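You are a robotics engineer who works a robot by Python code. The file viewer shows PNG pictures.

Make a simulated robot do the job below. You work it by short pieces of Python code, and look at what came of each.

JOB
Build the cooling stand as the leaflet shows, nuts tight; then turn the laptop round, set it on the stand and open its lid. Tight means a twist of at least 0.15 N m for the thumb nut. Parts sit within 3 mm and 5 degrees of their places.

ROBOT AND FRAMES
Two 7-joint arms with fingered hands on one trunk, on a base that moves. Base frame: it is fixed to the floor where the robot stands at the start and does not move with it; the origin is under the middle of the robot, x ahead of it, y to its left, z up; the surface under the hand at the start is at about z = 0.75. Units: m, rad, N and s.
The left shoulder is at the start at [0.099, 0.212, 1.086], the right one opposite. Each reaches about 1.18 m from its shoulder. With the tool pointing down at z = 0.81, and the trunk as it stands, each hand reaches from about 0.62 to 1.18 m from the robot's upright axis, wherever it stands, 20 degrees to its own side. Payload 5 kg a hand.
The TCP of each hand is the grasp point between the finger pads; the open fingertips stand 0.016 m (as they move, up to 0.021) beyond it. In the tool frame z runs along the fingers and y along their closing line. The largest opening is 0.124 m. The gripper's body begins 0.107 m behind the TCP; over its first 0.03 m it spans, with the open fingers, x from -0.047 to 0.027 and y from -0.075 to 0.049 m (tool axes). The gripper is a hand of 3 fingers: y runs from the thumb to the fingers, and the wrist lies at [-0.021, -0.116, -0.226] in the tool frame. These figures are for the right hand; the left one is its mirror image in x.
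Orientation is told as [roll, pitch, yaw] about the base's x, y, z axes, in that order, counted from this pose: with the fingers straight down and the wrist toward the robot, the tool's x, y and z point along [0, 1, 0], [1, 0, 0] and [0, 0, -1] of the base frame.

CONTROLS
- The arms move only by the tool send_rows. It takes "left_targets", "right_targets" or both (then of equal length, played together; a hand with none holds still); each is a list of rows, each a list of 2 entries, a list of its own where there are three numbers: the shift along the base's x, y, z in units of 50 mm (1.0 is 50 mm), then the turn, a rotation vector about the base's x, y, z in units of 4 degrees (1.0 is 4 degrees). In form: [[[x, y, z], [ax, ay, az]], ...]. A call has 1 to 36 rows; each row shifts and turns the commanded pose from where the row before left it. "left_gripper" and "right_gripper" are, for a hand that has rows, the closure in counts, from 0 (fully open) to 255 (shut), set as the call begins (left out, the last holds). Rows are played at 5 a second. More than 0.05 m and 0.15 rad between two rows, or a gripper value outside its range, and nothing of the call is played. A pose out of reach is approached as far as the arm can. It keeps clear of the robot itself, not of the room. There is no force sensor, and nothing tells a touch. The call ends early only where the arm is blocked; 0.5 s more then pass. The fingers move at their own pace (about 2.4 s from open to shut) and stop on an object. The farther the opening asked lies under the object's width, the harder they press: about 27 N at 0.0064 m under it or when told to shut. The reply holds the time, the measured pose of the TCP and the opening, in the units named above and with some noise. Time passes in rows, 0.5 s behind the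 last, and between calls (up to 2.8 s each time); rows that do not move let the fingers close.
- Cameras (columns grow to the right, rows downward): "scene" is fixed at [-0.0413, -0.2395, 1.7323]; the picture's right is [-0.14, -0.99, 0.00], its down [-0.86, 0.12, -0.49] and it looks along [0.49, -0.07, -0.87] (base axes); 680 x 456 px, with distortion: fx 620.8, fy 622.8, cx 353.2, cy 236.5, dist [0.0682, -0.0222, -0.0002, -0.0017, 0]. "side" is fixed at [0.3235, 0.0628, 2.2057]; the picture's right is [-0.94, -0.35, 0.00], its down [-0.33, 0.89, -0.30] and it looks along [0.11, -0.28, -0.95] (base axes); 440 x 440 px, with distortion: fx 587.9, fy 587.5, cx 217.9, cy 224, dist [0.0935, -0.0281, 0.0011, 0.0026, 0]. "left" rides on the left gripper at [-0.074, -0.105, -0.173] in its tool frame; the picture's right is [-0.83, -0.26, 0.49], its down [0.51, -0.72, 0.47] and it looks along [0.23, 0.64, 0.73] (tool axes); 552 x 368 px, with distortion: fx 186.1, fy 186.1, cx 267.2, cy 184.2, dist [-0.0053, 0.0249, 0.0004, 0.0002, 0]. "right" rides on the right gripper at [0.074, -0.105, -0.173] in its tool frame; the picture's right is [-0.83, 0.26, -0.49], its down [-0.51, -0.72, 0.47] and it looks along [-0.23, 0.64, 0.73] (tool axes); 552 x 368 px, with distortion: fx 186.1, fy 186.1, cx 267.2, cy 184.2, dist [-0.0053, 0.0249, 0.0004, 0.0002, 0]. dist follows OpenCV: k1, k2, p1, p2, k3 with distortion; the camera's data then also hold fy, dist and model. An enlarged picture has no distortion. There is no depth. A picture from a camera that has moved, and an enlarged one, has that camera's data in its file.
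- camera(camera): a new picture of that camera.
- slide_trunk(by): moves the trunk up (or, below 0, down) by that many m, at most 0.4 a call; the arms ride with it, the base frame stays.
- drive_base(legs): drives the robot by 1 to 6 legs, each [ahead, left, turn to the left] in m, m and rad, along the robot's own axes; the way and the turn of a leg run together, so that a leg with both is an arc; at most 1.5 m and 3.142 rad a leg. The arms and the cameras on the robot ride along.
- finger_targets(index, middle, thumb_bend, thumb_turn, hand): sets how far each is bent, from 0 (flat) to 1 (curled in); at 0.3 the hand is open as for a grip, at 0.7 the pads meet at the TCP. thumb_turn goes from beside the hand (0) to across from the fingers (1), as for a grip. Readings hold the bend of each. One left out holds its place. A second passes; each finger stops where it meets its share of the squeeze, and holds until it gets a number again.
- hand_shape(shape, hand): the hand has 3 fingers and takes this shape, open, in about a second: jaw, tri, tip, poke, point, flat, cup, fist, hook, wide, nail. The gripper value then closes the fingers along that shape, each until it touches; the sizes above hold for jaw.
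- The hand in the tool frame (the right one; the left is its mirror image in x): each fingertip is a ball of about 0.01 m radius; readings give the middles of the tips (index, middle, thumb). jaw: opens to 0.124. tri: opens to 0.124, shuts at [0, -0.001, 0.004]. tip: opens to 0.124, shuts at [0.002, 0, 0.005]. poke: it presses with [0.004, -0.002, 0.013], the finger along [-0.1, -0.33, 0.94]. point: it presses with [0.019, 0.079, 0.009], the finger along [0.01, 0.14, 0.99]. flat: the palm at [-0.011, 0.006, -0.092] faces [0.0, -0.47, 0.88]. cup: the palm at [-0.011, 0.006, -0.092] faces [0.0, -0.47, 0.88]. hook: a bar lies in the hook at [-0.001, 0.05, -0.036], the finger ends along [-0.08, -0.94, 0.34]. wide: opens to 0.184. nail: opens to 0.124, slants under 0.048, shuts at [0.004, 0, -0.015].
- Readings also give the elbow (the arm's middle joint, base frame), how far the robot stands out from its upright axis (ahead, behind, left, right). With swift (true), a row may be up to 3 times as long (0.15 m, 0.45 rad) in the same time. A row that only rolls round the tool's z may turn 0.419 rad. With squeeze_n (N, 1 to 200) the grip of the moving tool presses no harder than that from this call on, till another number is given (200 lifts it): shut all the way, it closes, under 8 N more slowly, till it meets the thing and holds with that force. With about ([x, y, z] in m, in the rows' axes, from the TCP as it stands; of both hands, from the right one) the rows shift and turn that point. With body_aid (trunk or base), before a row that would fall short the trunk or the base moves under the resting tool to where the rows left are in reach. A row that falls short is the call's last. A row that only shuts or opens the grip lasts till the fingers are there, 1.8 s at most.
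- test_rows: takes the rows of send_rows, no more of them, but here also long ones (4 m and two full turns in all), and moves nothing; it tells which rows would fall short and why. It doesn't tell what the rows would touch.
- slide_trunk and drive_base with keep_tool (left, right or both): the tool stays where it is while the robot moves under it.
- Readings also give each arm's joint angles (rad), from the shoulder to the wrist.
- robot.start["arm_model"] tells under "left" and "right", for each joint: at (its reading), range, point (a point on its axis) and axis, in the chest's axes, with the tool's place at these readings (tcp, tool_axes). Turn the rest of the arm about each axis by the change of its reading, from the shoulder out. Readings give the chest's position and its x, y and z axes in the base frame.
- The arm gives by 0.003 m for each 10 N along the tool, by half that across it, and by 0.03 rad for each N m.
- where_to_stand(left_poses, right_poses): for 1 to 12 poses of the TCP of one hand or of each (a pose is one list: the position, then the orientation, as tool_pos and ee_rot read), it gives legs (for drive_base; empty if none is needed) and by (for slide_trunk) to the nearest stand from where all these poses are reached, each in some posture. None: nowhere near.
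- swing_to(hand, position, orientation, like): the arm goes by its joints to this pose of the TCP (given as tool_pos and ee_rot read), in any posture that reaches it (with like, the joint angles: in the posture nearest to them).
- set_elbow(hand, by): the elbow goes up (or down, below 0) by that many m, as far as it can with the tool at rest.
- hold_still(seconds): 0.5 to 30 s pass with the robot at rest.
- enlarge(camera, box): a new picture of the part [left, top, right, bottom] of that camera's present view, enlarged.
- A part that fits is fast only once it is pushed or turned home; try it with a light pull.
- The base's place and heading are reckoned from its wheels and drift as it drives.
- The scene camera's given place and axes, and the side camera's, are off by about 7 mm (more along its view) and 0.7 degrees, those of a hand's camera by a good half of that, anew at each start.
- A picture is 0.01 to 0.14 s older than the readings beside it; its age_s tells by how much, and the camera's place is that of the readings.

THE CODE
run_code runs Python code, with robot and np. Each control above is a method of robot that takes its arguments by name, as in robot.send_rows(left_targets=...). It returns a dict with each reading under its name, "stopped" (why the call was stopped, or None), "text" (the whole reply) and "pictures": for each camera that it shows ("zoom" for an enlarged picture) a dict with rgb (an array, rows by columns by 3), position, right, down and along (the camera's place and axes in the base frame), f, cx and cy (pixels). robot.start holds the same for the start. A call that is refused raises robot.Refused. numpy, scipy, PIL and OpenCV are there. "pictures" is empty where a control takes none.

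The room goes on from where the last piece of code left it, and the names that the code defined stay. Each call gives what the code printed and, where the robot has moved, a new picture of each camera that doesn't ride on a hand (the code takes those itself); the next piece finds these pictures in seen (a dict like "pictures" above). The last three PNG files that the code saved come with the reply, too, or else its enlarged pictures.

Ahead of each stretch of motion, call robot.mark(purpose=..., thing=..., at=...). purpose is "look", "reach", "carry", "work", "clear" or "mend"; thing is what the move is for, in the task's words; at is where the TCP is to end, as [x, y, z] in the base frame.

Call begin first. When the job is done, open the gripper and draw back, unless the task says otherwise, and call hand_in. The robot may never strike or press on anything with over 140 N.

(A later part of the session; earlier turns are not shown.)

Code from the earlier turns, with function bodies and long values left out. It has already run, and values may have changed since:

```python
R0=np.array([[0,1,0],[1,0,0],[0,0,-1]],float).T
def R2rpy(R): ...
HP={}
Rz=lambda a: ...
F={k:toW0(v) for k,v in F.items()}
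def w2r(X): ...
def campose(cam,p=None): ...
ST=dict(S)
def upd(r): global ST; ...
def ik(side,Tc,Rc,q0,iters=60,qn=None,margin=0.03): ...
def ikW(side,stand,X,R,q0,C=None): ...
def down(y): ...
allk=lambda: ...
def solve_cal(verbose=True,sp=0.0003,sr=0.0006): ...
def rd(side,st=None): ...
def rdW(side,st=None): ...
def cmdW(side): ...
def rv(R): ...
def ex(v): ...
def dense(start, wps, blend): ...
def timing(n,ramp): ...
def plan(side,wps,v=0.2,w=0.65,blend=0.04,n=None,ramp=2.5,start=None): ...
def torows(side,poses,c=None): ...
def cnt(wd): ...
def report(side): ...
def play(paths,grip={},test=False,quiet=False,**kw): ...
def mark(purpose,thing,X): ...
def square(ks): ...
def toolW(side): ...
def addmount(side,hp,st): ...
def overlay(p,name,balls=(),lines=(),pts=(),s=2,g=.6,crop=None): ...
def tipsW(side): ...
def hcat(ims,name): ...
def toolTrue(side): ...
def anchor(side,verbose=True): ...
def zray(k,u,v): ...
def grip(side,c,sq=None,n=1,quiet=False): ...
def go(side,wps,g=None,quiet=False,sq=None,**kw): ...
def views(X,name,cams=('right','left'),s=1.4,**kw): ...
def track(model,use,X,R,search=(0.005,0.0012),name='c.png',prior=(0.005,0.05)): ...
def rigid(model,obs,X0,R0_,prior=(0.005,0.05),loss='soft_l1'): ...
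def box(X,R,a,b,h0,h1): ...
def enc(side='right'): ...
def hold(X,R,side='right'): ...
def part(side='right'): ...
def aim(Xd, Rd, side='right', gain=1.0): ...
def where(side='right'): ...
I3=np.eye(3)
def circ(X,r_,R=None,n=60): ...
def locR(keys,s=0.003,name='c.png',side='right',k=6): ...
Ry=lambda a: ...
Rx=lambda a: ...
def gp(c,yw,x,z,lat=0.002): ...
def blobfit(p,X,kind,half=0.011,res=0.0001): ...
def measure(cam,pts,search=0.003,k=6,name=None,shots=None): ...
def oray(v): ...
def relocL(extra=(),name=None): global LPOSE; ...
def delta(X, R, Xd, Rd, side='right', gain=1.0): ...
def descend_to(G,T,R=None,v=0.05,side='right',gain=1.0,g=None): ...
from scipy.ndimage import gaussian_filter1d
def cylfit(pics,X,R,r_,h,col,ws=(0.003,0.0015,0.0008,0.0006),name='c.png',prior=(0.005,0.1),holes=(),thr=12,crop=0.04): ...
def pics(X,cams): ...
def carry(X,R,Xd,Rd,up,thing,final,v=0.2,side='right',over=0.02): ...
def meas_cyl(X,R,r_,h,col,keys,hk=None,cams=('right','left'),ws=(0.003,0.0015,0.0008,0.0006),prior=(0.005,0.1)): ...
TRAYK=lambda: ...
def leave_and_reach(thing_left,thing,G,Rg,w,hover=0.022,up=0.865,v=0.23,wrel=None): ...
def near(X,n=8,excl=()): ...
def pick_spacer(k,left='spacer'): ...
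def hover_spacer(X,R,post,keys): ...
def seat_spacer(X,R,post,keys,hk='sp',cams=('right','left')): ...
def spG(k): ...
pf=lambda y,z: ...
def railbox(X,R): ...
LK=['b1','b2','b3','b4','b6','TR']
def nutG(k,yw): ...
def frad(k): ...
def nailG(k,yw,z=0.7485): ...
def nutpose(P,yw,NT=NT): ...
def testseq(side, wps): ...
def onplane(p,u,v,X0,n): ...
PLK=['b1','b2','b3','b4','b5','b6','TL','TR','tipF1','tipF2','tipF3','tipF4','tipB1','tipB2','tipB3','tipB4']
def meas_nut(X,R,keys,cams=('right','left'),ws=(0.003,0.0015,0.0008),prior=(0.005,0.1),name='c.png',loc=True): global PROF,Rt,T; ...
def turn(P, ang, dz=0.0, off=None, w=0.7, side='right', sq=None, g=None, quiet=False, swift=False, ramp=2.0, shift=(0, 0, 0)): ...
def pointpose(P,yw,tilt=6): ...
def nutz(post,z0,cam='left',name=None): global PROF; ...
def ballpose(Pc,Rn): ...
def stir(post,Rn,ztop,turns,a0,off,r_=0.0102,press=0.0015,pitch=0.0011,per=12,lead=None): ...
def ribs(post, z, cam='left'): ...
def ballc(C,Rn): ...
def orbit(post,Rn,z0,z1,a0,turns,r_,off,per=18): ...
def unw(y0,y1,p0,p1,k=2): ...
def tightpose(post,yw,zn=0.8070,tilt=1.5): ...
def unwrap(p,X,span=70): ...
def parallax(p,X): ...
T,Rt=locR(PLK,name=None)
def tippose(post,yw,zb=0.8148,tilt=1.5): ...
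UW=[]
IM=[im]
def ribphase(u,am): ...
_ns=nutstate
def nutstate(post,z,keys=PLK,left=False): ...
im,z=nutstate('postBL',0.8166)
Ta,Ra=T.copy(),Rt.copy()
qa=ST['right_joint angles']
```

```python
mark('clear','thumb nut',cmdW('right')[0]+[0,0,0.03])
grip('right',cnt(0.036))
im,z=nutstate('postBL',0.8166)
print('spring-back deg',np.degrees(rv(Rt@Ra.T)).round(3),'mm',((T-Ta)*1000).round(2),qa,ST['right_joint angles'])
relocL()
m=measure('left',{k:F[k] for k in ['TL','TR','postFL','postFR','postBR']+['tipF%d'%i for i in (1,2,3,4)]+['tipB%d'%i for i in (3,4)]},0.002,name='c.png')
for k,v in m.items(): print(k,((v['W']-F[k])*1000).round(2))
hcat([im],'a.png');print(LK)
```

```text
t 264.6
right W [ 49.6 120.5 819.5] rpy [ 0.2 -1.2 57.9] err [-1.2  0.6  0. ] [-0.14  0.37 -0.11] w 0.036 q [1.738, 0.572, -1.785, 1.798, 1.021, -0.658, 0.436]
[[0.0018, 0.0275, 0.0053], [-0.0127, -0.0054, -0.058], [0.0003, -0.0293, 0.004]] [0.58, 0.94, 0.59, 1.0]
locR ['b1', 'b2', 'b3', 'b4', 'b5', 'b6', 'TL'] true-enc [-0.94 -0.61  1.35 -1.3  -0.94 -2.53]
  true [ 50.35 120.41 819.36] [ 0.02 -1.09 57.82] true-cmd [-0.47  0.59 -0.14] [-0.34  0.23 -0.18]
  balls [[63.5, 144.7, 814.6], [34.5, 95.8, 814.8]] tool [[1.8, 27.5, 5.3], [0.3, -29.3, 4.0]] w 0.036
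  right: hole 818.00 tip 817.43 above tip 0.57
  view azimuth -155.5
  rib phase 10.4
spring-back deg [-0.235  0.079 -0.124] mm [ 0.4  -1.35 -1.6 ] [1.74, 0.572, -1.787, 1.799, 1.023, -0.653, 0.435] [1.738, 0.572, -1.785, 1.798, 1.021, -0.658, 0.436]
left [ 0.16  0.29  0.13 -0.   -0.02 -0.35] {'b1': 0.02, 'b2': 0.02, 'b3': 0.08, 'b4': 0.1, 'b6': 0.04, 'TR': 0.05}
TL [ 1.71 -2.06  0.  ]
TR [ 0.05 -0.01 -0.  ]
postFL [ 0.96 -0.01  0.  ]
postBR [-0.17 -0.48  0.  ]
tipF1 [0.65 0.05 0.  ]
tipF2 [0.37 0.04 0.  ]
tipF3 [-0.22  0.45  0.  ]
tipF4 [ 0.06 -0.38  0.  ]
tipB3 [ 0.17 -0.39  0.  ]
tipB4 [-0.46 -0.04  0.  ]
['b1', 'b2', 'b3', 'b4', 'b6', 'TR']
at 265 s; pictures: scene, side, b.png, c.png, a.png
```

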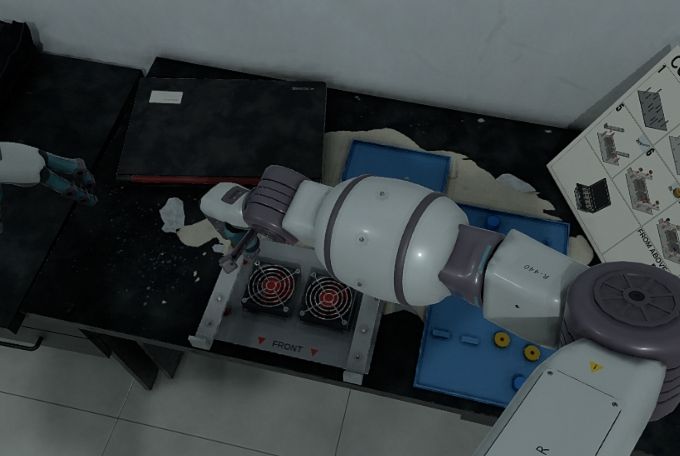

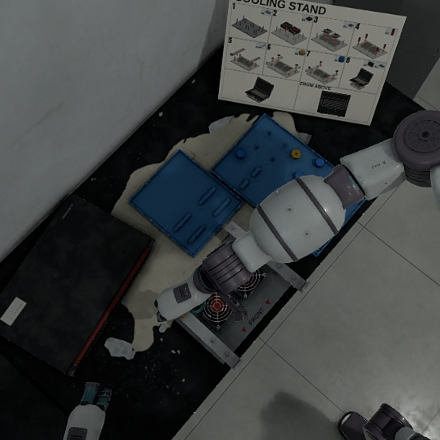

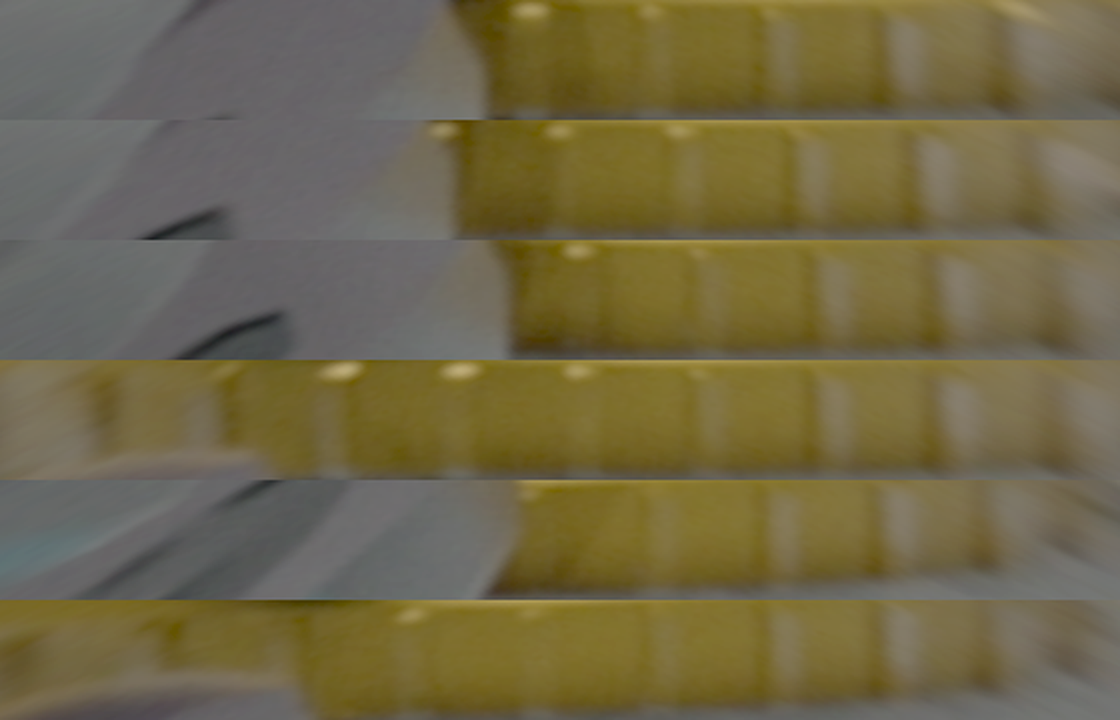

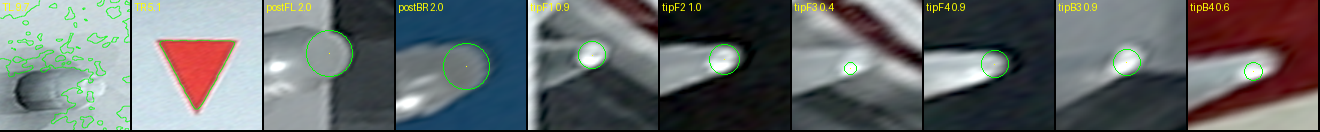

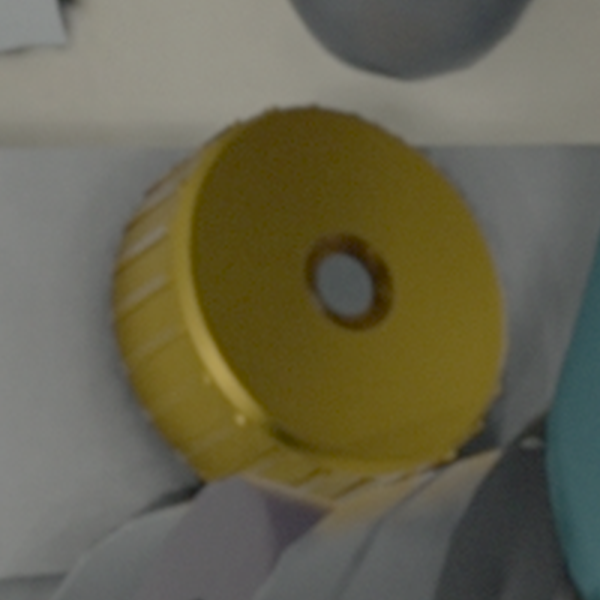

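```python
G,Rn=nailG('n2',215,z=0.7462)
c=cmdW('right')
wps=[(c[0]+[0,0,0.04],c[1]),([0.09,-0.15,0.87],down(np.radians(135))),(np.r_[G[:2],0.83],Rn),(G,Rn)]
print(testseq('right',wps))
```

```text
right hand would fall short: row 3, 4 (row 3: joint 7 at its end (1 is at the shoulder); short by 0.048 m and 0.262 rad; another posture of the arm reaches the last pose; with body_aid the robot looks for a place from which the rows are in reach)
right fingertips at the last pose, as now bent (base frame): [[0.342, -0.624, 0.744], [0.369, -0.603, 0.807], [0.396, -0.609, 0.745]]
at 265 s; pictures: scene, side
```

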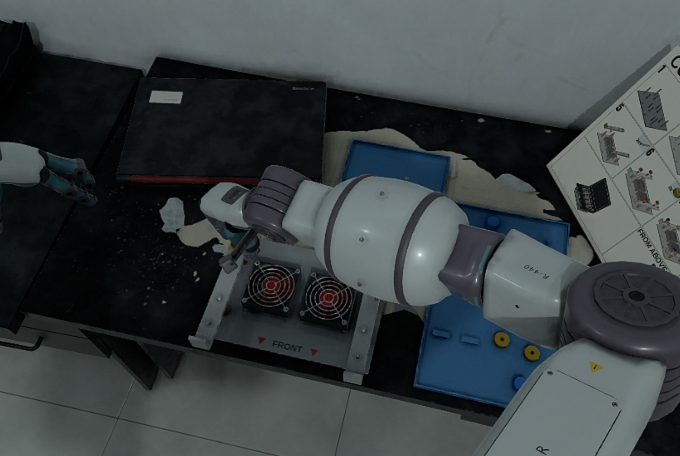

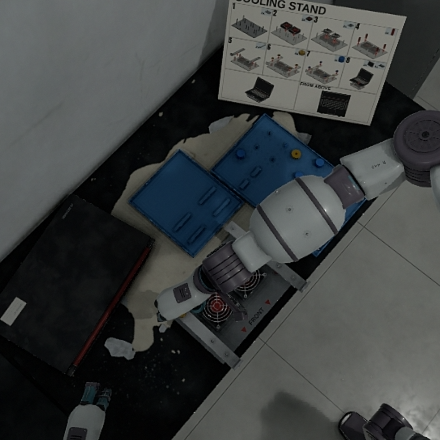

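```python
def hand_pts(op=0.036):
    d=(op-0.036)/2;S=[]
    def cap(a,b,r0,r1):
        for t in np.linspace(0,1,7): S.append((a[0]+(b[0]-a[0])*t,a[1]+(b[1]-a[1])*t,r0+(r1-r0)*t))
    cap((-0.0285-d,0.0133),(-0.054-d,0.0155),0.0105,0.0125);cap((-0.054-d,0.0155),(-0.075,0.045),0.0125,0.015)
    cap((0.028+d,0.0117),(0.046+d,0.024),0.010,0.011);cap((0.046+d,0.024),(0.068,0.055),0.011,0.013)
    return S
def clearance(k,yw,extra=()):
    u=np.array([np.cos(np.radians(yw)),np.sin(np.radians(yw))]);best=(1,None)
    obs=[(F[q][:2],0.013 if q[0]=='n' else 0.011,F[q][2]-0.7502,q) for q in F if q[0] in 'nc' and q!=k and len(q)==2]
    obs+=[(np.array([a,b]),0.003,0.015,'peg') for a in(0.153,0.208) for b in(-0.347,-0.402)]
    obs+=[(np.array([a+dx,b]),0.004,0.008,'riser') for a in(0.16,-0.01) for b0 in(-0.245,-0.291) for b in np.arange(b0-0.014,b0+0.015,0.007) for dx in (0,)]
    for s,h,r_ in hand_pts():
        p=F[k][:2]+u*s
        for c_,ro,ho,nm in obs:
            d=np.hypot(max(np.linalg.norm(p-c_)-ro,0),max(h-ho,0))-r_
            if d<best[0]: best=(d,nm)
        for dd,nm in ((p[1]+0.4355,'rimR'),(0.255-p[0],'rimB'),(p[0]+0.098,'rimF'),(-0.2155-p[1],'rimL')):
            d=np.hypot(max(dd,0),max(h-0.0068,0))-r_
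            if d<best[0]: best=(d,nm)
    return best
for k in ('n2','n3','n4'):
    print(k,[(y,round(clearance(k,y)[0]*1000),clearance(k,y)[1]) for y in range(-120,231,10) if clearance(k,y)[0]>-0.0015])
def reach(k,yw,z=0.7462):
    G,Rn=nailG(k,yw,z);c=cmdW('right');y0=np.degrees(R2rpy(c[1]))[2]
    wps=[(c[0]+[0,0,0.04],c[1])]+[(c[0]+(np.r_[G[:2],0.84]-c[0])*t+[0,0,0.04*(1-t)],down(np.radians(y0+(yw-y0)*t))) for t in (0.33,0.66,1)]+[(G,Rn)]
    return testseq('right',wps).split('\n')[0][:110]
for k in ('n2','n3'):
    for y in (-110,-90,-75,150,170,185,200): print(k,y,reach(k,y))
```

```text
n2 [(-110, -1, 'rimR'), (-70, -1, 'rimR'), (150, -1, 'rimR'), (200, 0, 'peg'), (210, 5, 'c3'), (220, 3, 'peg')]
n3 [(-120, -1, 'n4'), (-90, -1, 'n4'), (-50, 0, 'riser'), (-40, 5, 'riser'), (-30, 7, 'c2'), (-20, 3, 'c2'), (-10, 1, 'c2'), (0, 3, 'c2'), (10, 5, 'c4'), (20, -1, 'c4'), (40, 1, 'c4'), (50, -1, 'n4'), (120, -1, 'riser'), (130, 2, 'riser'), (140, 7, 'riser'), (150, 0, 'c2'), (190, 0, 'c2'), (200, 9, 'c2'), (210, 10, 'c4'), (220, 9, 'n4'), (230, 4, 'n4')]
n4 [(-70, 3, 'rimR'), (-60, 5, 'rimR'), (-50, 7, 'rimR'), (-40, 2, 'c4'), (10, 0, 'c4'), (20, 10, 'c4'), (30, 6, 'rimR'), (40, -1, 'rimR'), (180, 0, 'c4'), (190, 6, 'c4'), (200, 4, 'c2'), (210, 4, 'c2'), (220, 7, 'n3'), (230, -1, 'n3')]
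n2 -110 every row is in reach
n2 -90 every row is in reach
n2 -75 every row is in reach
n2 150 every row is in reach
n2 170 every row is in reach
n2 185 every row is in reach
n2 200 right hand would fall short: row 4, 5 (row 4: joint 7 at its end (1 is at the shoulder); short by 0.018 m and 
n3 -110 every row is in reach
n3 -90 every row is in reach
n3 -75 every row is in reach
n3 150 every row is in reach
n3 170 every row is in reach
n3 185 every row is in reach
n3 200 every row is in reach
at 265 s; pictures: scene, side
```

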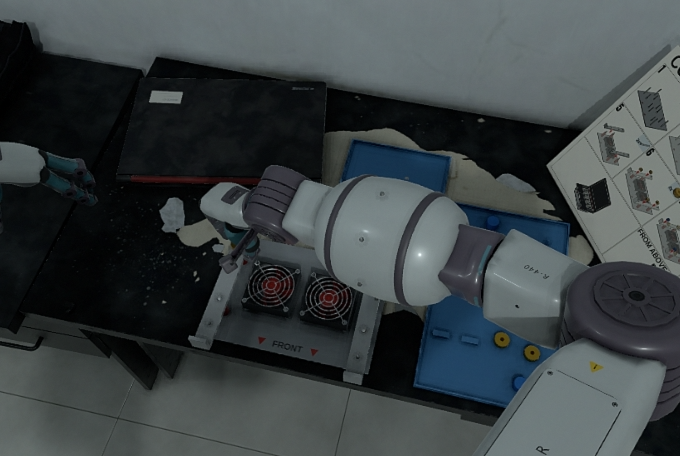

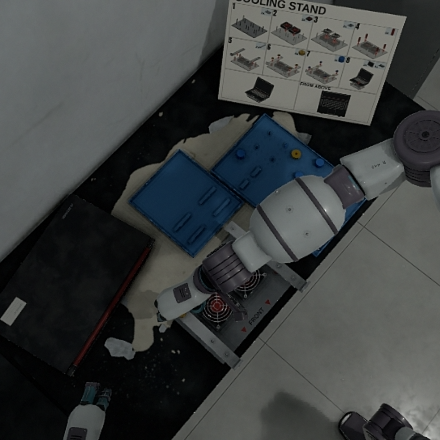

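```python
c=cmdW('right')
mark('clear','thumb nut',c[0]+[0,0,0.035])
go('right',[(c[0]+[0,0,0.018],c[1],0.01),(c[0]+[0.003,-0.012,0.036],down(np.radians(52)))],v=0.12,quiet=True)
r=upd(robot.hand_shape(shape='nail',hand='right'))
# stand pose from still pictures, on the way
T,Rt=locR(['b1','b2','b3','b4','b5','b6'],name=None)
PK=['TL','TR','postFL','postFR','postBR']+['tipF%d'%i for i in (1,2,3,4)]+['tipB%d'%i for i in (1,2,3,4)]
mr=measure('right',{**{k:F[k] for k in PK},'nBL':np.r_[F['postBL'][:2],0.8167]},0.002,name='c.png')
for k,v in mr.items(): print(k,((v['W']-F.get(k,F['postBL']))*1000).round(2))
LK=['b1','b2','b3','b4','b6']
relocL()
ml=measure('left',{**{k:F[k] for k in PK},'nBL':np.r_[F['postBL'][:2],0.8167]},0.002,name='b.png')
for k,v in ml.items(): print('L',k,((v['W']-F.get(k,F['postBL']))*1000).round(2))
```

```text
locR ['b1', 'b2', 'b3', 'b4', 'b5', 'b6'] true-enc [ 0.77  0.04 -0.21 -0.11 -0.42  0.58]
  true [ 53.37 108.41 855.27] [ 0.23  0.45 51.9 ] true-cmd [-0.45  0.59 -0.24] [-0.22  0.46 -0.1 ]
TL [ 0.46  0.05 -0.  ]
postFL [1.03 0.14 0.  ]
tipF1 [0.79 0.01 0.  ]
tipF2 [-1.65 -0.74  0.  ]
tipB1 [ 0.87 -0.29  0.  ]
tipB2 [-2.86 -1.09  0.  ]
tipB3 [ 0.56 -0.5   0.  ]
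nBL [ 1.25 -0.2   0.4 ]
left [ 0.01 -0.05 -0.08 -0.01  0.13  0.05] {'b1': 0.01, 'b2': 0.02, 'b3': 0.08, 'b4': 0.08, 'b6': 0.04}
L TL [ 1.28 -1.66  0.  ]
L TR [ 0.04  0.05 -0.  ]
L postFL [0.91 0.02 0.  ]
L postBR [-0.25 -0.2   0.  ]
L tipF1 [0.62 0.1  0.  ]
L tipF2 [0.38 0.12 0.  ]
L tipF3 [-0.16  0.41  0.  ]
L tipF4 [ 0.03 -0.11  0.  ]
L tipB1 [0.34 0.03 0.  ]
L tipB2 [-0.09  0.44  0.  ]
L tipB3 [-0.11 -0.02  0.  ]
L tipB4 [-0.38  0.13  0.  ]
L nBL [ 1.07 -0.42  0.4 ]
at 269 s; pictures: scene, side, c.png, b.png
```

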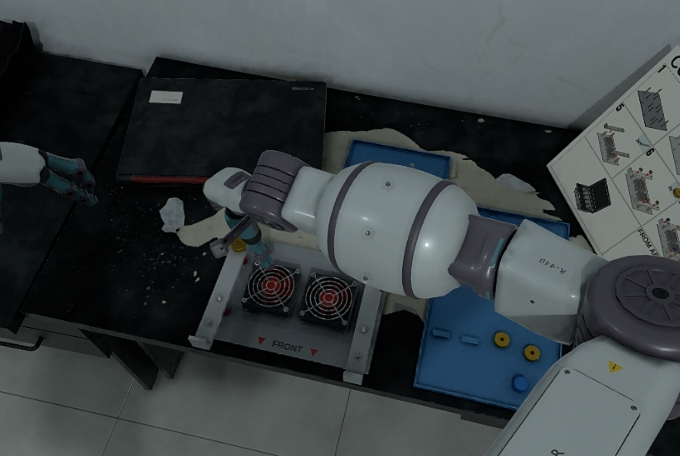

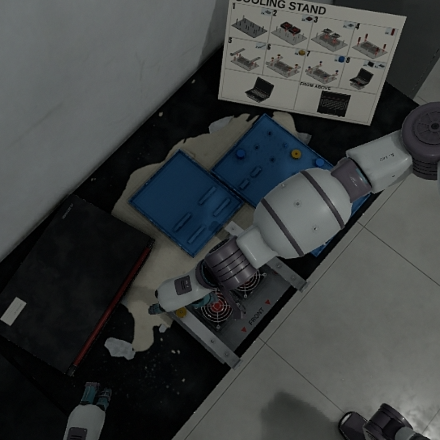

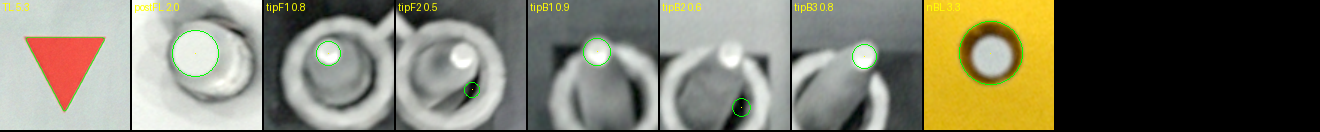

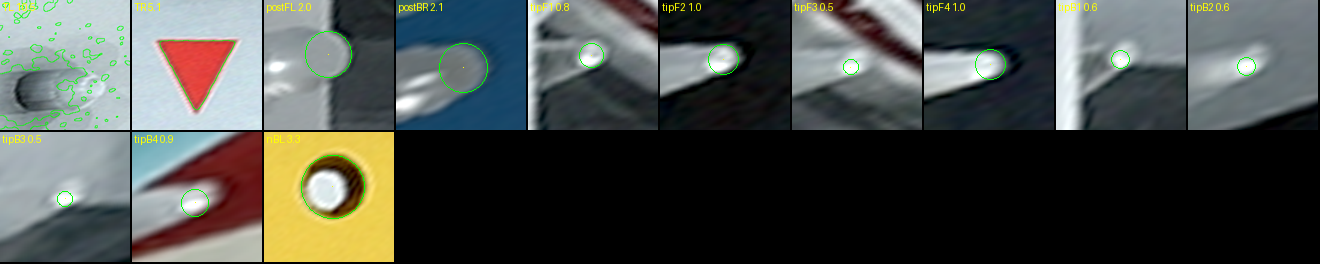

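```python
F0={k:v.copy() for k,v in F.items() if k[:3] in('pos','tip','pin') or k in('TL','TR')}
def setplate(dx,dy,th):
    global PLT
    PLT=np.array([dx,dy,th])
    for k,v in F0.items(): F[k]=Rz(th)@v+[dx,dy,0]
def p2w(v): return Rz(PLT[2])@np.array(v,float)+[PLT[0],PLT[1],0]
setplate(0.00033,-0.0002,-0.0049)
LK=['b1','b2','b3','b4','b6','TR']
G,Rn=nailG('n2',-75,z=0.7462)
u=Rn[:,1];G=G-0.0015*u
c=cmdW('right')
mark('reach','thumb nut',G)
go('right',[([0.075,-0.12,0.872],down(np.radians(-12)),0.05),([G[0],G[1]+0.005,0.85],down(np.radians(-70)),0.04),(G+[0,0,0.024],Rn)],v=0.22,w=0.72,g=cnt(0.032))
print(ST['right_fingertips'],ST['right_bend'])
T,Rt=locR(['n2','n3','n4','c1','c2','c3','c4'],name='c.png');tips=np.array(ST['right_fingertips']);print((T+tips@Rt.T)*1000)
views(F['n2'],'a.png',cams=('right','scene'),k=4,s=1.4,balls=[(T+Rt@tips[i],0.009) for i in (0,2)])
```

```text
t 273.4
right W [ 111.6 -399.6  771.4] rpy [ -0.1   0.3 -75.3] err [-0.7  0.6  1.2] [ 0.26  0.14 -0.27] w 0.0325 q [1.52, 0.963, -1.531, 1.607, 0.716, -1.555, 2.098]
[[0.0039, 0.0256, -0.015], [-0.0123, -0.0035, -0.0571], [0.0037, -0.0278, -0.0172]] [0.71, 0.93, 0.5, 1.0]
locR ['n2', 'n3', 'n4', 'c1'] true-enc [ 3.65  0.33  0.59  0.23  0.54 -2.24]
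  true [ 113.41 -398.86  770.51] [ -0.2    0.27 -75.28] true-cmd [1.16 1.39 0.31] [ 0.21  0.26 -0.28]
[[ 123.7589 -422.685   785.3745]
 [ 100.8862 -398.8125  827.6664]
 [ 110.0056 -371.0975  787.8265]]
at 273 s; pictures: scene, side, c.png, a.png
```

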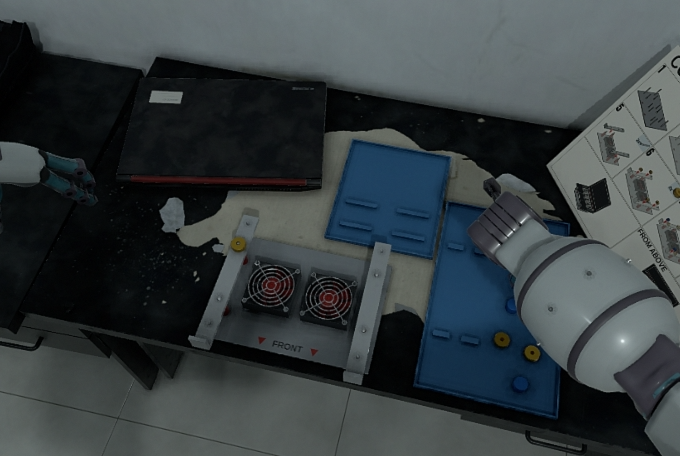

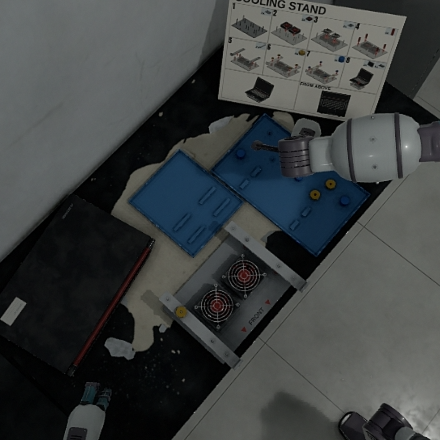

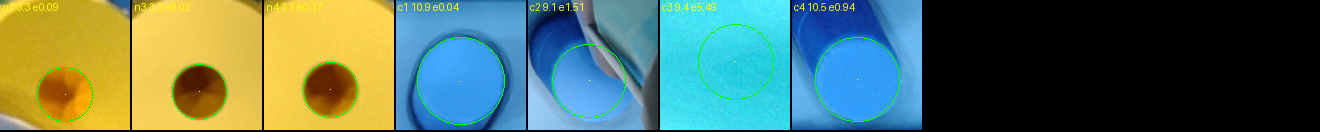

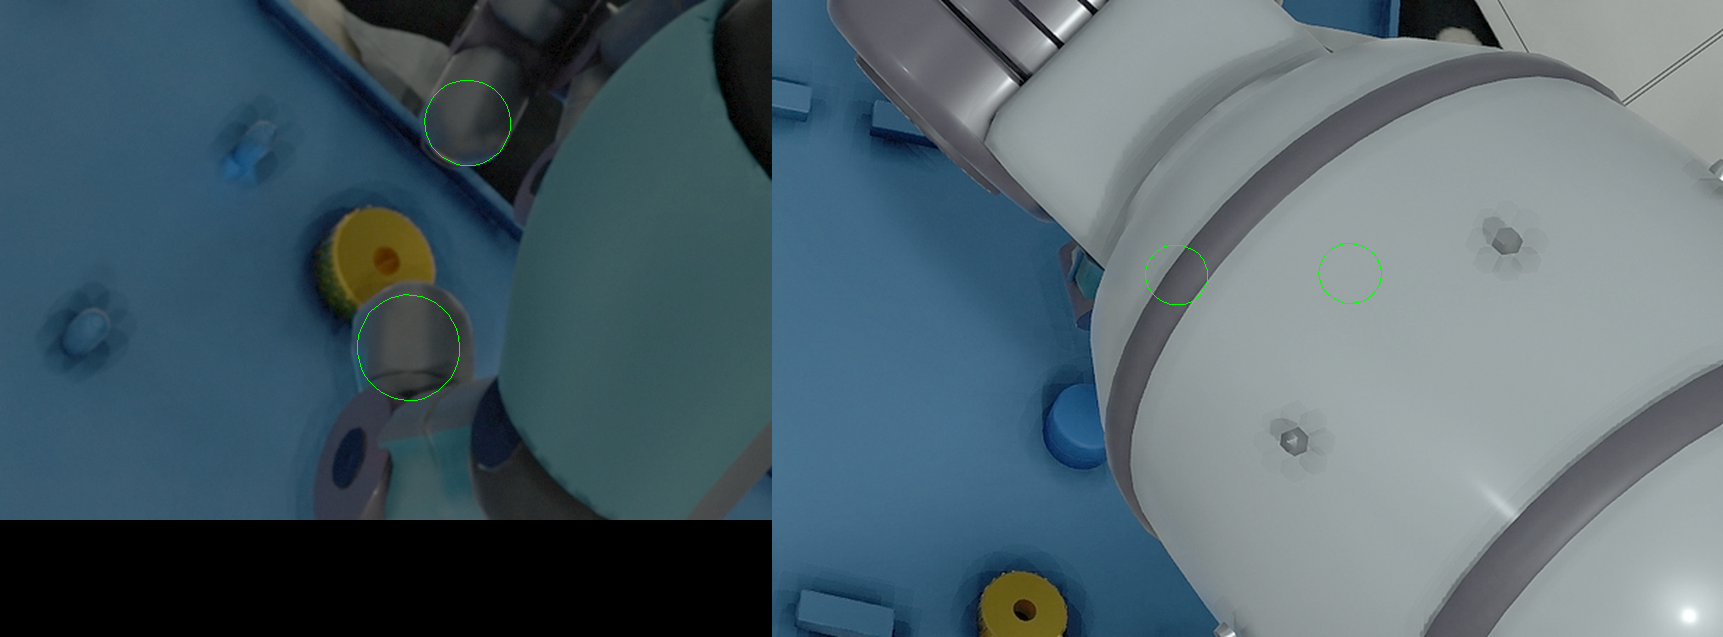

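```python
def nail_down(k,bias=0.0,tilt=1.3,zb=0.7617):
    # from a hover: centre the pinch on the part, nails to the floor
    tips=np.array(ST['right_fingertips']);anchor('right',False)
    yw=R2rpy(Rt)[2];Rn=Rz(yw)@Ry(np.radians(-tilt))@R0
    mid=(tips[0]+tips[2])/2;mid[0]=0.0038
    G=F[k]-Rn@mid-bias*Rn[:,1];G[2]=zb-(Rn@tips[0])[2]
    c=cmdW('right');d=G-c[0];d[:2]*=0.85
    mark('reach',THING,G)
    go('right',[(c[0]+d*[1,1,0.45],Rn,0.006),(c[0]+d,Rn)],v=0.06,quiet=True)
THING='thumb nut'
nail_down('n2',bias=0.0018)
T,Rt=locR(['n2','n3','n4','c1'],name=None);tips=np.array(ST['right_fingertips']);print((T+tips@Rt.T)*1000)
views(F['n2'],'a.png',cams=('right',),k=5,s=1.6,balls=[(T+Rt@tips[i],0.009) for i in (0,2)])
```

```text
locR ['n2', 'n3', 'n4', 'c1'] true-enc [ 1.75 -0.28 -0.18 -0.8   0.78 -1.37]
  true [ 111.77 -400.7   746.71] [  0.1   -1.18 -75.29] true-cmd [-0.31  0.01  0.58] [ 0.14 -0.07 -0.01]
[[ 121.9412 -424.169   762.2386]
 [  98.5898 -399.3207  803.6987]
 [ 108.1748 -372.5383  763.3338]]
at 275 s; pictures: scene, side, a.png
```

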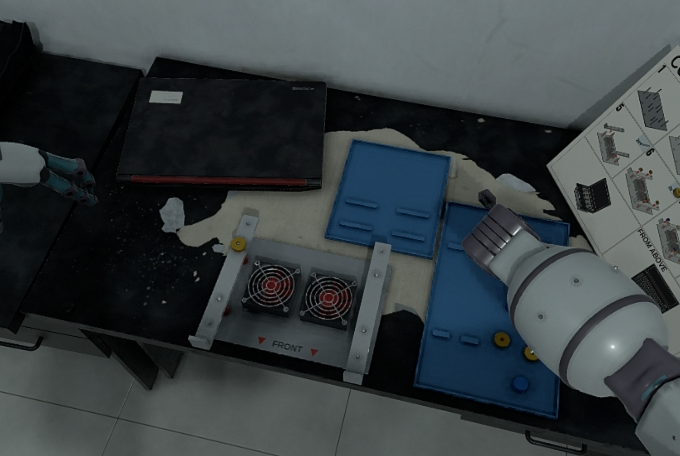

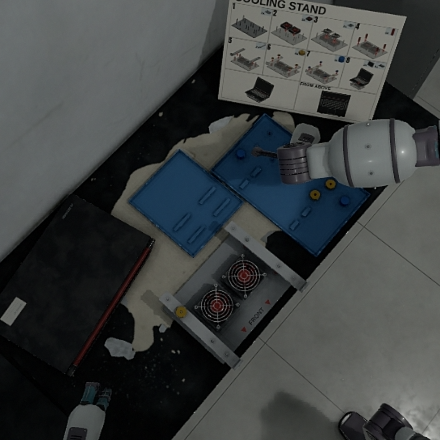

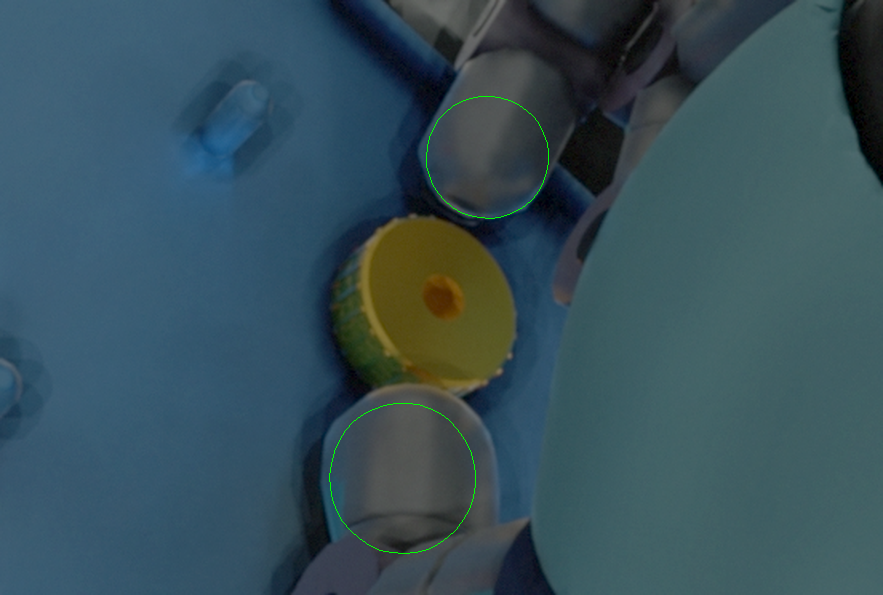

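```python
c=cmdW('right')
play({'right':[(c[0]+[0,0,-0.0007],c[1])]*4},grip={'right':255},squeeze_n=5)
print(ST['right_fingertips'],ST['right_bend'])
X0=F.pop('n2')
T,Rt=locR(['n3','n4','c1','c4'],name=None);tips=np.array(ST['right_fingertips']);print((T+tips@Rt.T)*1000)
Xq,Rq=meas_nut(X0,I3,None,cams=('right',),loc=False,prior=(np.array([0.003,0.003,0.0003]),0.03))
```

```text
t 276.2
right W [ 110.  -401.9  747.6] rpy [  0.2  -1.4 -75.2] err [-2.1 -1.2  2.2] [-0.02 -0.23  0.13] w 0.022 q [1.499, 0.944, -1.562, 1.581, 0.677, -1.531, 2.133]
[[0.0051, 0.0202, -0.0145], [-0.0132, -0.0051, -0.0666], [0.0035, -0.0216, -0.0173]] [0.73, 0.99, 0.5, 1.0]
locR ['n3', 'n4', 'c1'] true-enc [ 2.8  -0.13 -1.69 -0.89 -0.28 -1.46]
  true [ 111.75 -401.34  746.07] [  0.18  -1.42 -75.29] true-cmd [-0.33 -0.63  0.65] [-0.07 -0.21 -0.01]
[[ 121.6749 -419.2365  761.0832]
 [  97.0626 -398.2127  812.48  ]
 [ 109.4891 -379.1607  762.8389]]
cyl top [ 115.63 -400.3   760.15] bottom [ 115.55 -400.42  750.15] tilt [-0.67  0.43] n [33] med 0.05 dr -0.01 sd [0.14 0.33 0.29] [1.32 1.26]
cyl top [ 115.44 -399.85  760.16] bottom [ 115.49 -400.27  750.16] tilt [-2.42 -0.25] n [29] med 0.08 dr 0.02 sd [0.1  0.26 0.3 ] [1.1  1.06]
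holes 1 in tool [  4.    -0.15 -14.08]
at 276 s; pictures: scene, side, c.png
```

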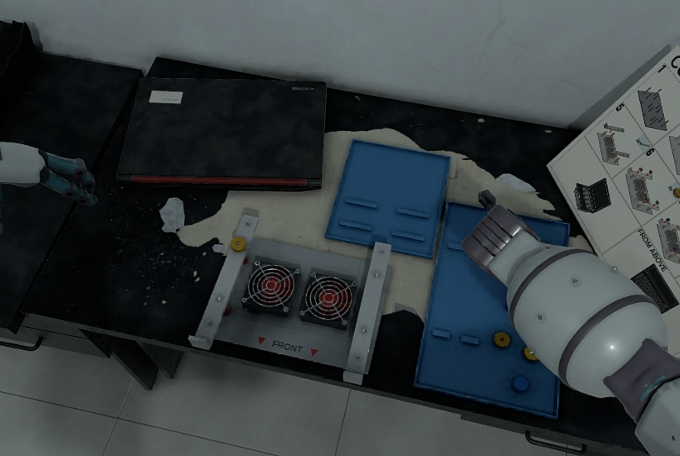

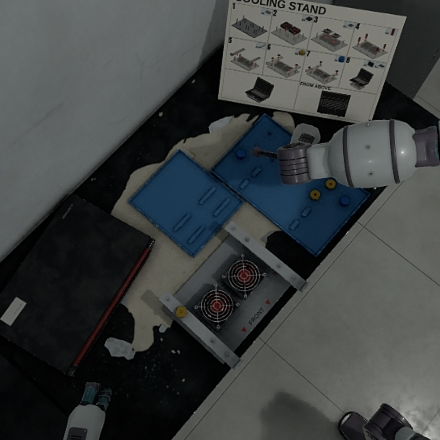

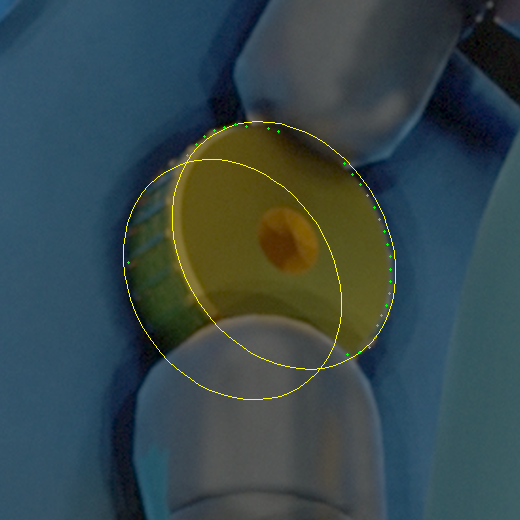

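```python
def carry_nut(post,yw,mids,NT=np.array([0.0037,-0.0012,-0.0136]),gap=0.005,tilt=0.0):
    c=cmdW('right');Rn=Rz(np.radians(yw))@Ry(np.radians(-tilt))@R0
    Tn=F[post]+[0,0,0.010+gap]-Rn@NT
    mark('carry',THING,Tn-[0,0,gap+0.005])
    lift=[(c[0]+[0,0,h],c[1]) for h in (0,0.002,0.008,0.016)]
    rest=plan('right',[(c[0]+[0,0,0.06],c[1],0.03)]+mids+[(Tn+[0,0,0.035],Rn,0.02),(Tn,Rn)],v=0.2,w=0.72,start=lift[-1])
    play({'right':lift+rest})
    print(ST['right_fingertips'],ST['right_bend'])
    return Tn,Rn
Tn,Rn=carry_nut('postBR',12,[([0.085,-0.27,0.85],down(np.radians(-35)),0.05)])
relocL();T,Rt=locR(PLK+['postFR','postFL'],name='b.png')
Xq=T+Rt@np.array([0.0037,-0.0012,-0.0136])
Xq,Rq=meas_nut(Xq,I3,None,cams=('right','left','side'),loc=False)
```

```text
t 280.5
right W [  48.8 -123.5  817.1] rpy [ 0.5  0.1 12.2] err [-2.9  0.2 -0.6] [0.44 0.17 0.22] w 0.0193 q [1.628, 0.976, -1.693, 2.023, 0.599, -0.949, 1.173]
[[0.0046, 0.0179, -0.0151], [-0.0135, -0.004, -0.0693], [0.0042, -0.0222, -0.0178]] [0.73, 1.0, 0.5, 1.0]
left [ 0.01 -0.31  0.09  0.15 -0.16 -0.01] {'b1': 0.04, 'b2': 0.05, 'b3': 0.04, 'b4': 0.07, 'b6': 0.07, 'TR': 0.06}
locR ['TR', 'tipF1', 'tipF3', 'tipF4', 'tipB1', 'tipB2', 'tipB3'] true-enc [ 0.92  0.22 -0.11 -0.27  0.66 -2.81]
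  true [  50.72 -123.82  816.38] [ 0.51  0.08 12.2 ] true-cmd [-1.06 -0.03 -1.35] [0.48 0.19 0.2 ]
cyl top [  49.05 -119.14  830.  ] bottom [  48.75 -119.21  820.01] tilt [-0.42  1.75] n [42, 62, 45] med 0.07 dr -0.09 sd [0.05 0.07 0.04] [0.31 0.36]
cyl top [  49.06 -119.18  829.98] bottom [  48.75 -119.24  819.99] tilt [-0.29  1.77] n [41, 62, 44] med 0.07 dr -0.08 sd [0.04 0.07 0.04] [0.31 0.34]
holes 3 in tool [  5.01  -0.67 -13.56]
at 281 s; pictures: scene, side, b.png, c.png
```

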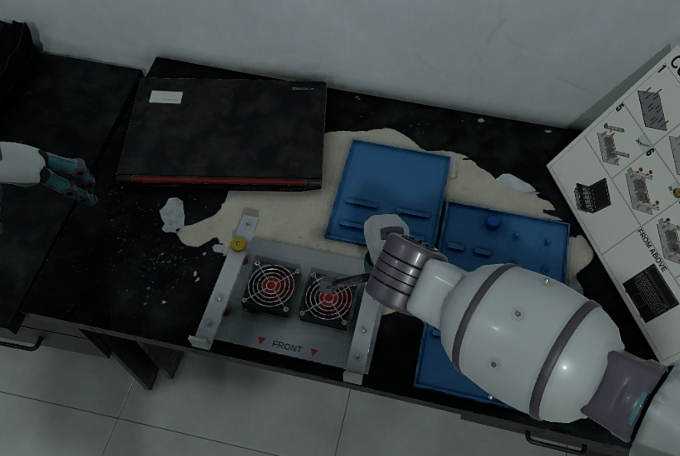

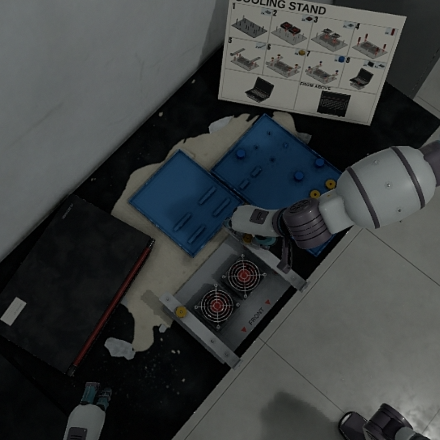

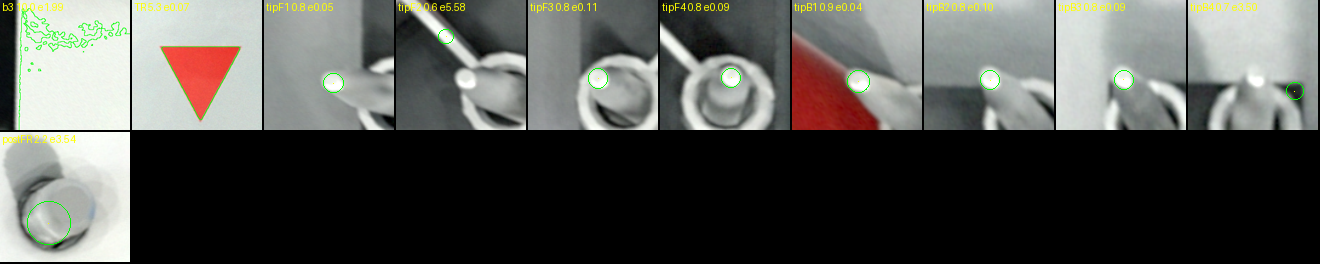

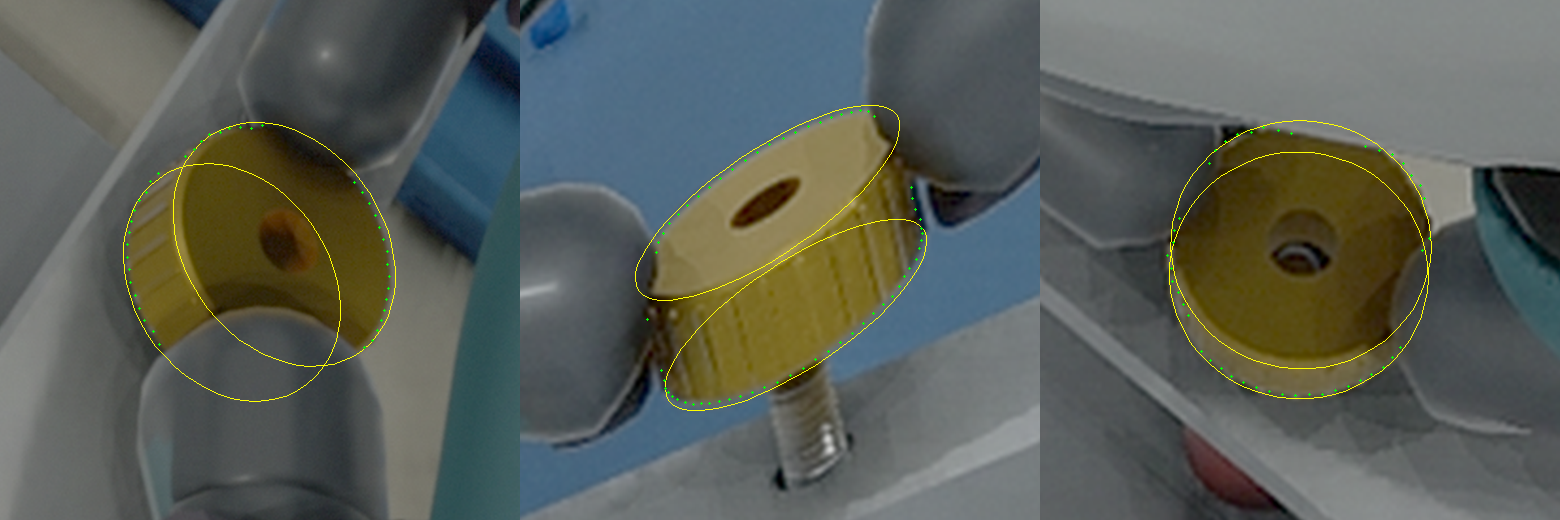

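```python
def over_tip(post,Xq,Rq,zb=0.8138,gain=0.85):
    Tn,Rn=delta(Xq-0.01*Rq[:,2],Rq,np.r_[F[post][:2],0.8175],I3,gain=gain)
    mark('carry',THING,Tn+[0,0,zb-0.8175])
    p1=plan('right',[(Tn,Rn)],v=0.02,w=0.12)
    p2=plan('right',[(Tn+[0,0,zb-0.8175],Rn)],v=0.012,start=p1[-1])
    play({'right':p1+p2})
over_tip('postBR',Xq,Rq)
KR=['TR','tipF1','tipF3','tipF4','tipB1','tipB2','tipB3']
Xq,Rq=meas_nut(np.r_[F['postBR'][:2],0.8238],I3,KR,cams=('right','left','side'));print(F['postBR'])
```

```text
t 281.7
right W [  50.4 -125.7  810.6] rpy [ 0.  -1.6 12.2] err [-2.4 -1.  -1.1] [0.06 0.16 0.22] w 0.0193 q [1.604, 0.979, -1.688, 2.026, 0.538, -0.941, 1.197]
left [-0.05  0.15 -0.12  0.12  0.14  0.15] {'b1': 0.02, 'b2': 0.03, 'b3': 0.07, 'b4': 0.07, 'b6': 0.07, 'TR': 0.0}
locR ['TR', 'tipF3', 'tipB1', 'tipB2', 'tipB3'] true-enc [ 0.94  0.78  1.12  1.31 -0.85 -1.23]
  true [  51.7  -125.17  810.48] [-0.01 -1.64 12.2 ] true-cmd [-1.08 -0.38 -1.12] [0.03 0.16 0.2 ]
cyl top [  49.69 -120.48  823.93] bottom [  49.7  -120.5   813.93] tilt [-0.07 -0.03] n [41, 64, 36] med 0.06 dr -0.04 sd [0.06 0.08 0.04] [0.34 0.37]
cyl top [  49.69 -120.5   823.91] bottom [  49.69 -120.51  813.91] tilt [-0.08 -0.05] n [40, 64, 36] med 0.07 dr -0.03 sd [0.06 0.08 0.04] [0.35 0.37]
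holes 3 in tool [  4.99  -0.6  -13.45]
[ 0.0498 -0.1204  0.8163]
at 282 s; pictures: scene, side, c.png
```

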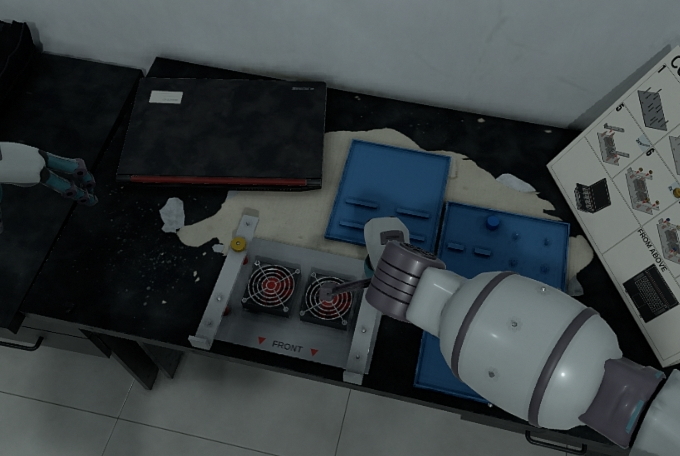

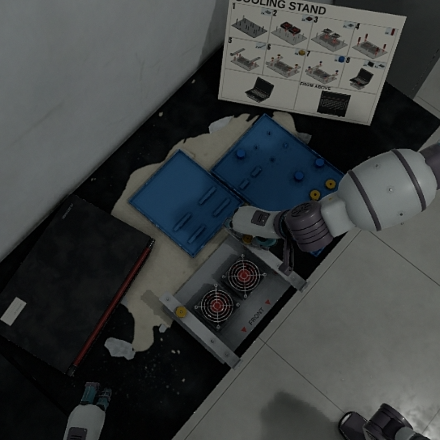

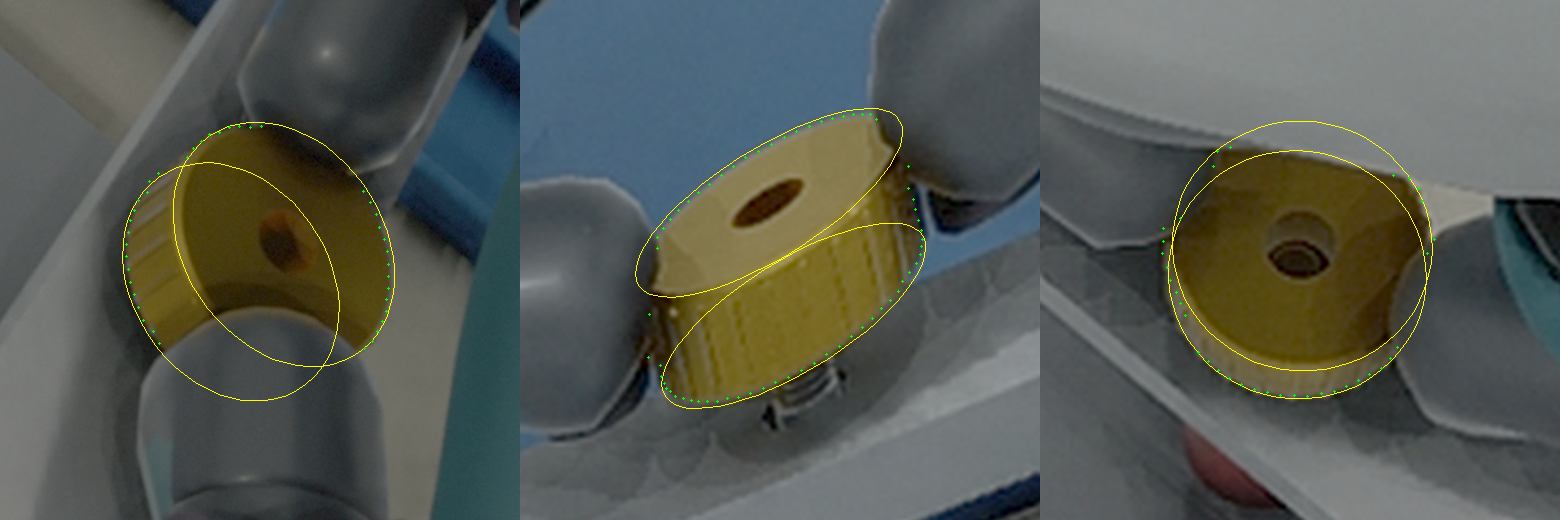

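```python
def start_thread(post,Xq,ang):
    c=cmdW('right');d=np.r_[(F[post]-Xq)[:2]*0.6,0.8202-Xq[2]]
    mark('work',THING,c[0]+d)
    go('right',[(c[0]+d,c[1])],v=0.015,quiet=True)
    off=(T-c[0])*[1,1,0]
    turn(F[post],ang,dz=-0.001*abs(ang)/360-0.0002,off=off,w=0.72)
    print(ST['right_fingertips'],ST['right_bend'])
start_thread('postBR',Xq,-110)
T,Rt=locR(PLK+['postFR'],name='b.png')
Xq,Rq=meas_nut(np.r_[F['postBR'][:2],0.8212],I3,None,cams=('right',),loc=False,prior=(np.array([0.0001,0.0001,0.005]),0.03))
```

```text
t 285.8
right W [  42.3 -120.   810.2] rpy [  0.2  -1.7 -98. ] err [-3.5  0.3  2.8] [ 0.08 -0.26  0.05] w 0.0183 q [1.62, 0.559, -1.632, 1.695, 1.063, -2.019, 2.868]
[[0.0046, 0.0179, -0.0151], [-0.0135, -0.004, -0.0693], [0.0019, -0.0212, -0.0167]] [0.73, 1.0, 0.5, 1.0]
locR ['TR', 'tipF3'] true-enc [ 2.28  0.59 -0.   -1.28  0.77  0.41]
  true [  44.67 -120.25  810.02] [  0.26  -1.59 -97.93] true-cmd [-1.16  0.03  2.62] [ 0.15 -0.37  0.08]
cyl top [  47.16 -120.41  818.71] bottom [  47.15 -123.1   809.08] tilt [-15.61   0.03] n [47] med 0.08 dr 0.22 sd [0.22 0.1  0.41] [2.04 1.43]
cyl top [  47.12 -120.38  818.66] bottom [  47.14 -123.16  809.06] tilt [-16.15  -0.1 ] n [44] med 0.07 dr 0.22 sd [0.1  0.1  0.24] [1.09 1.2 ]
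holes 1 in tool [ 2.49  0.03 -8.64]
at 286 s; pictures: scene, side, b.png, c.png
```

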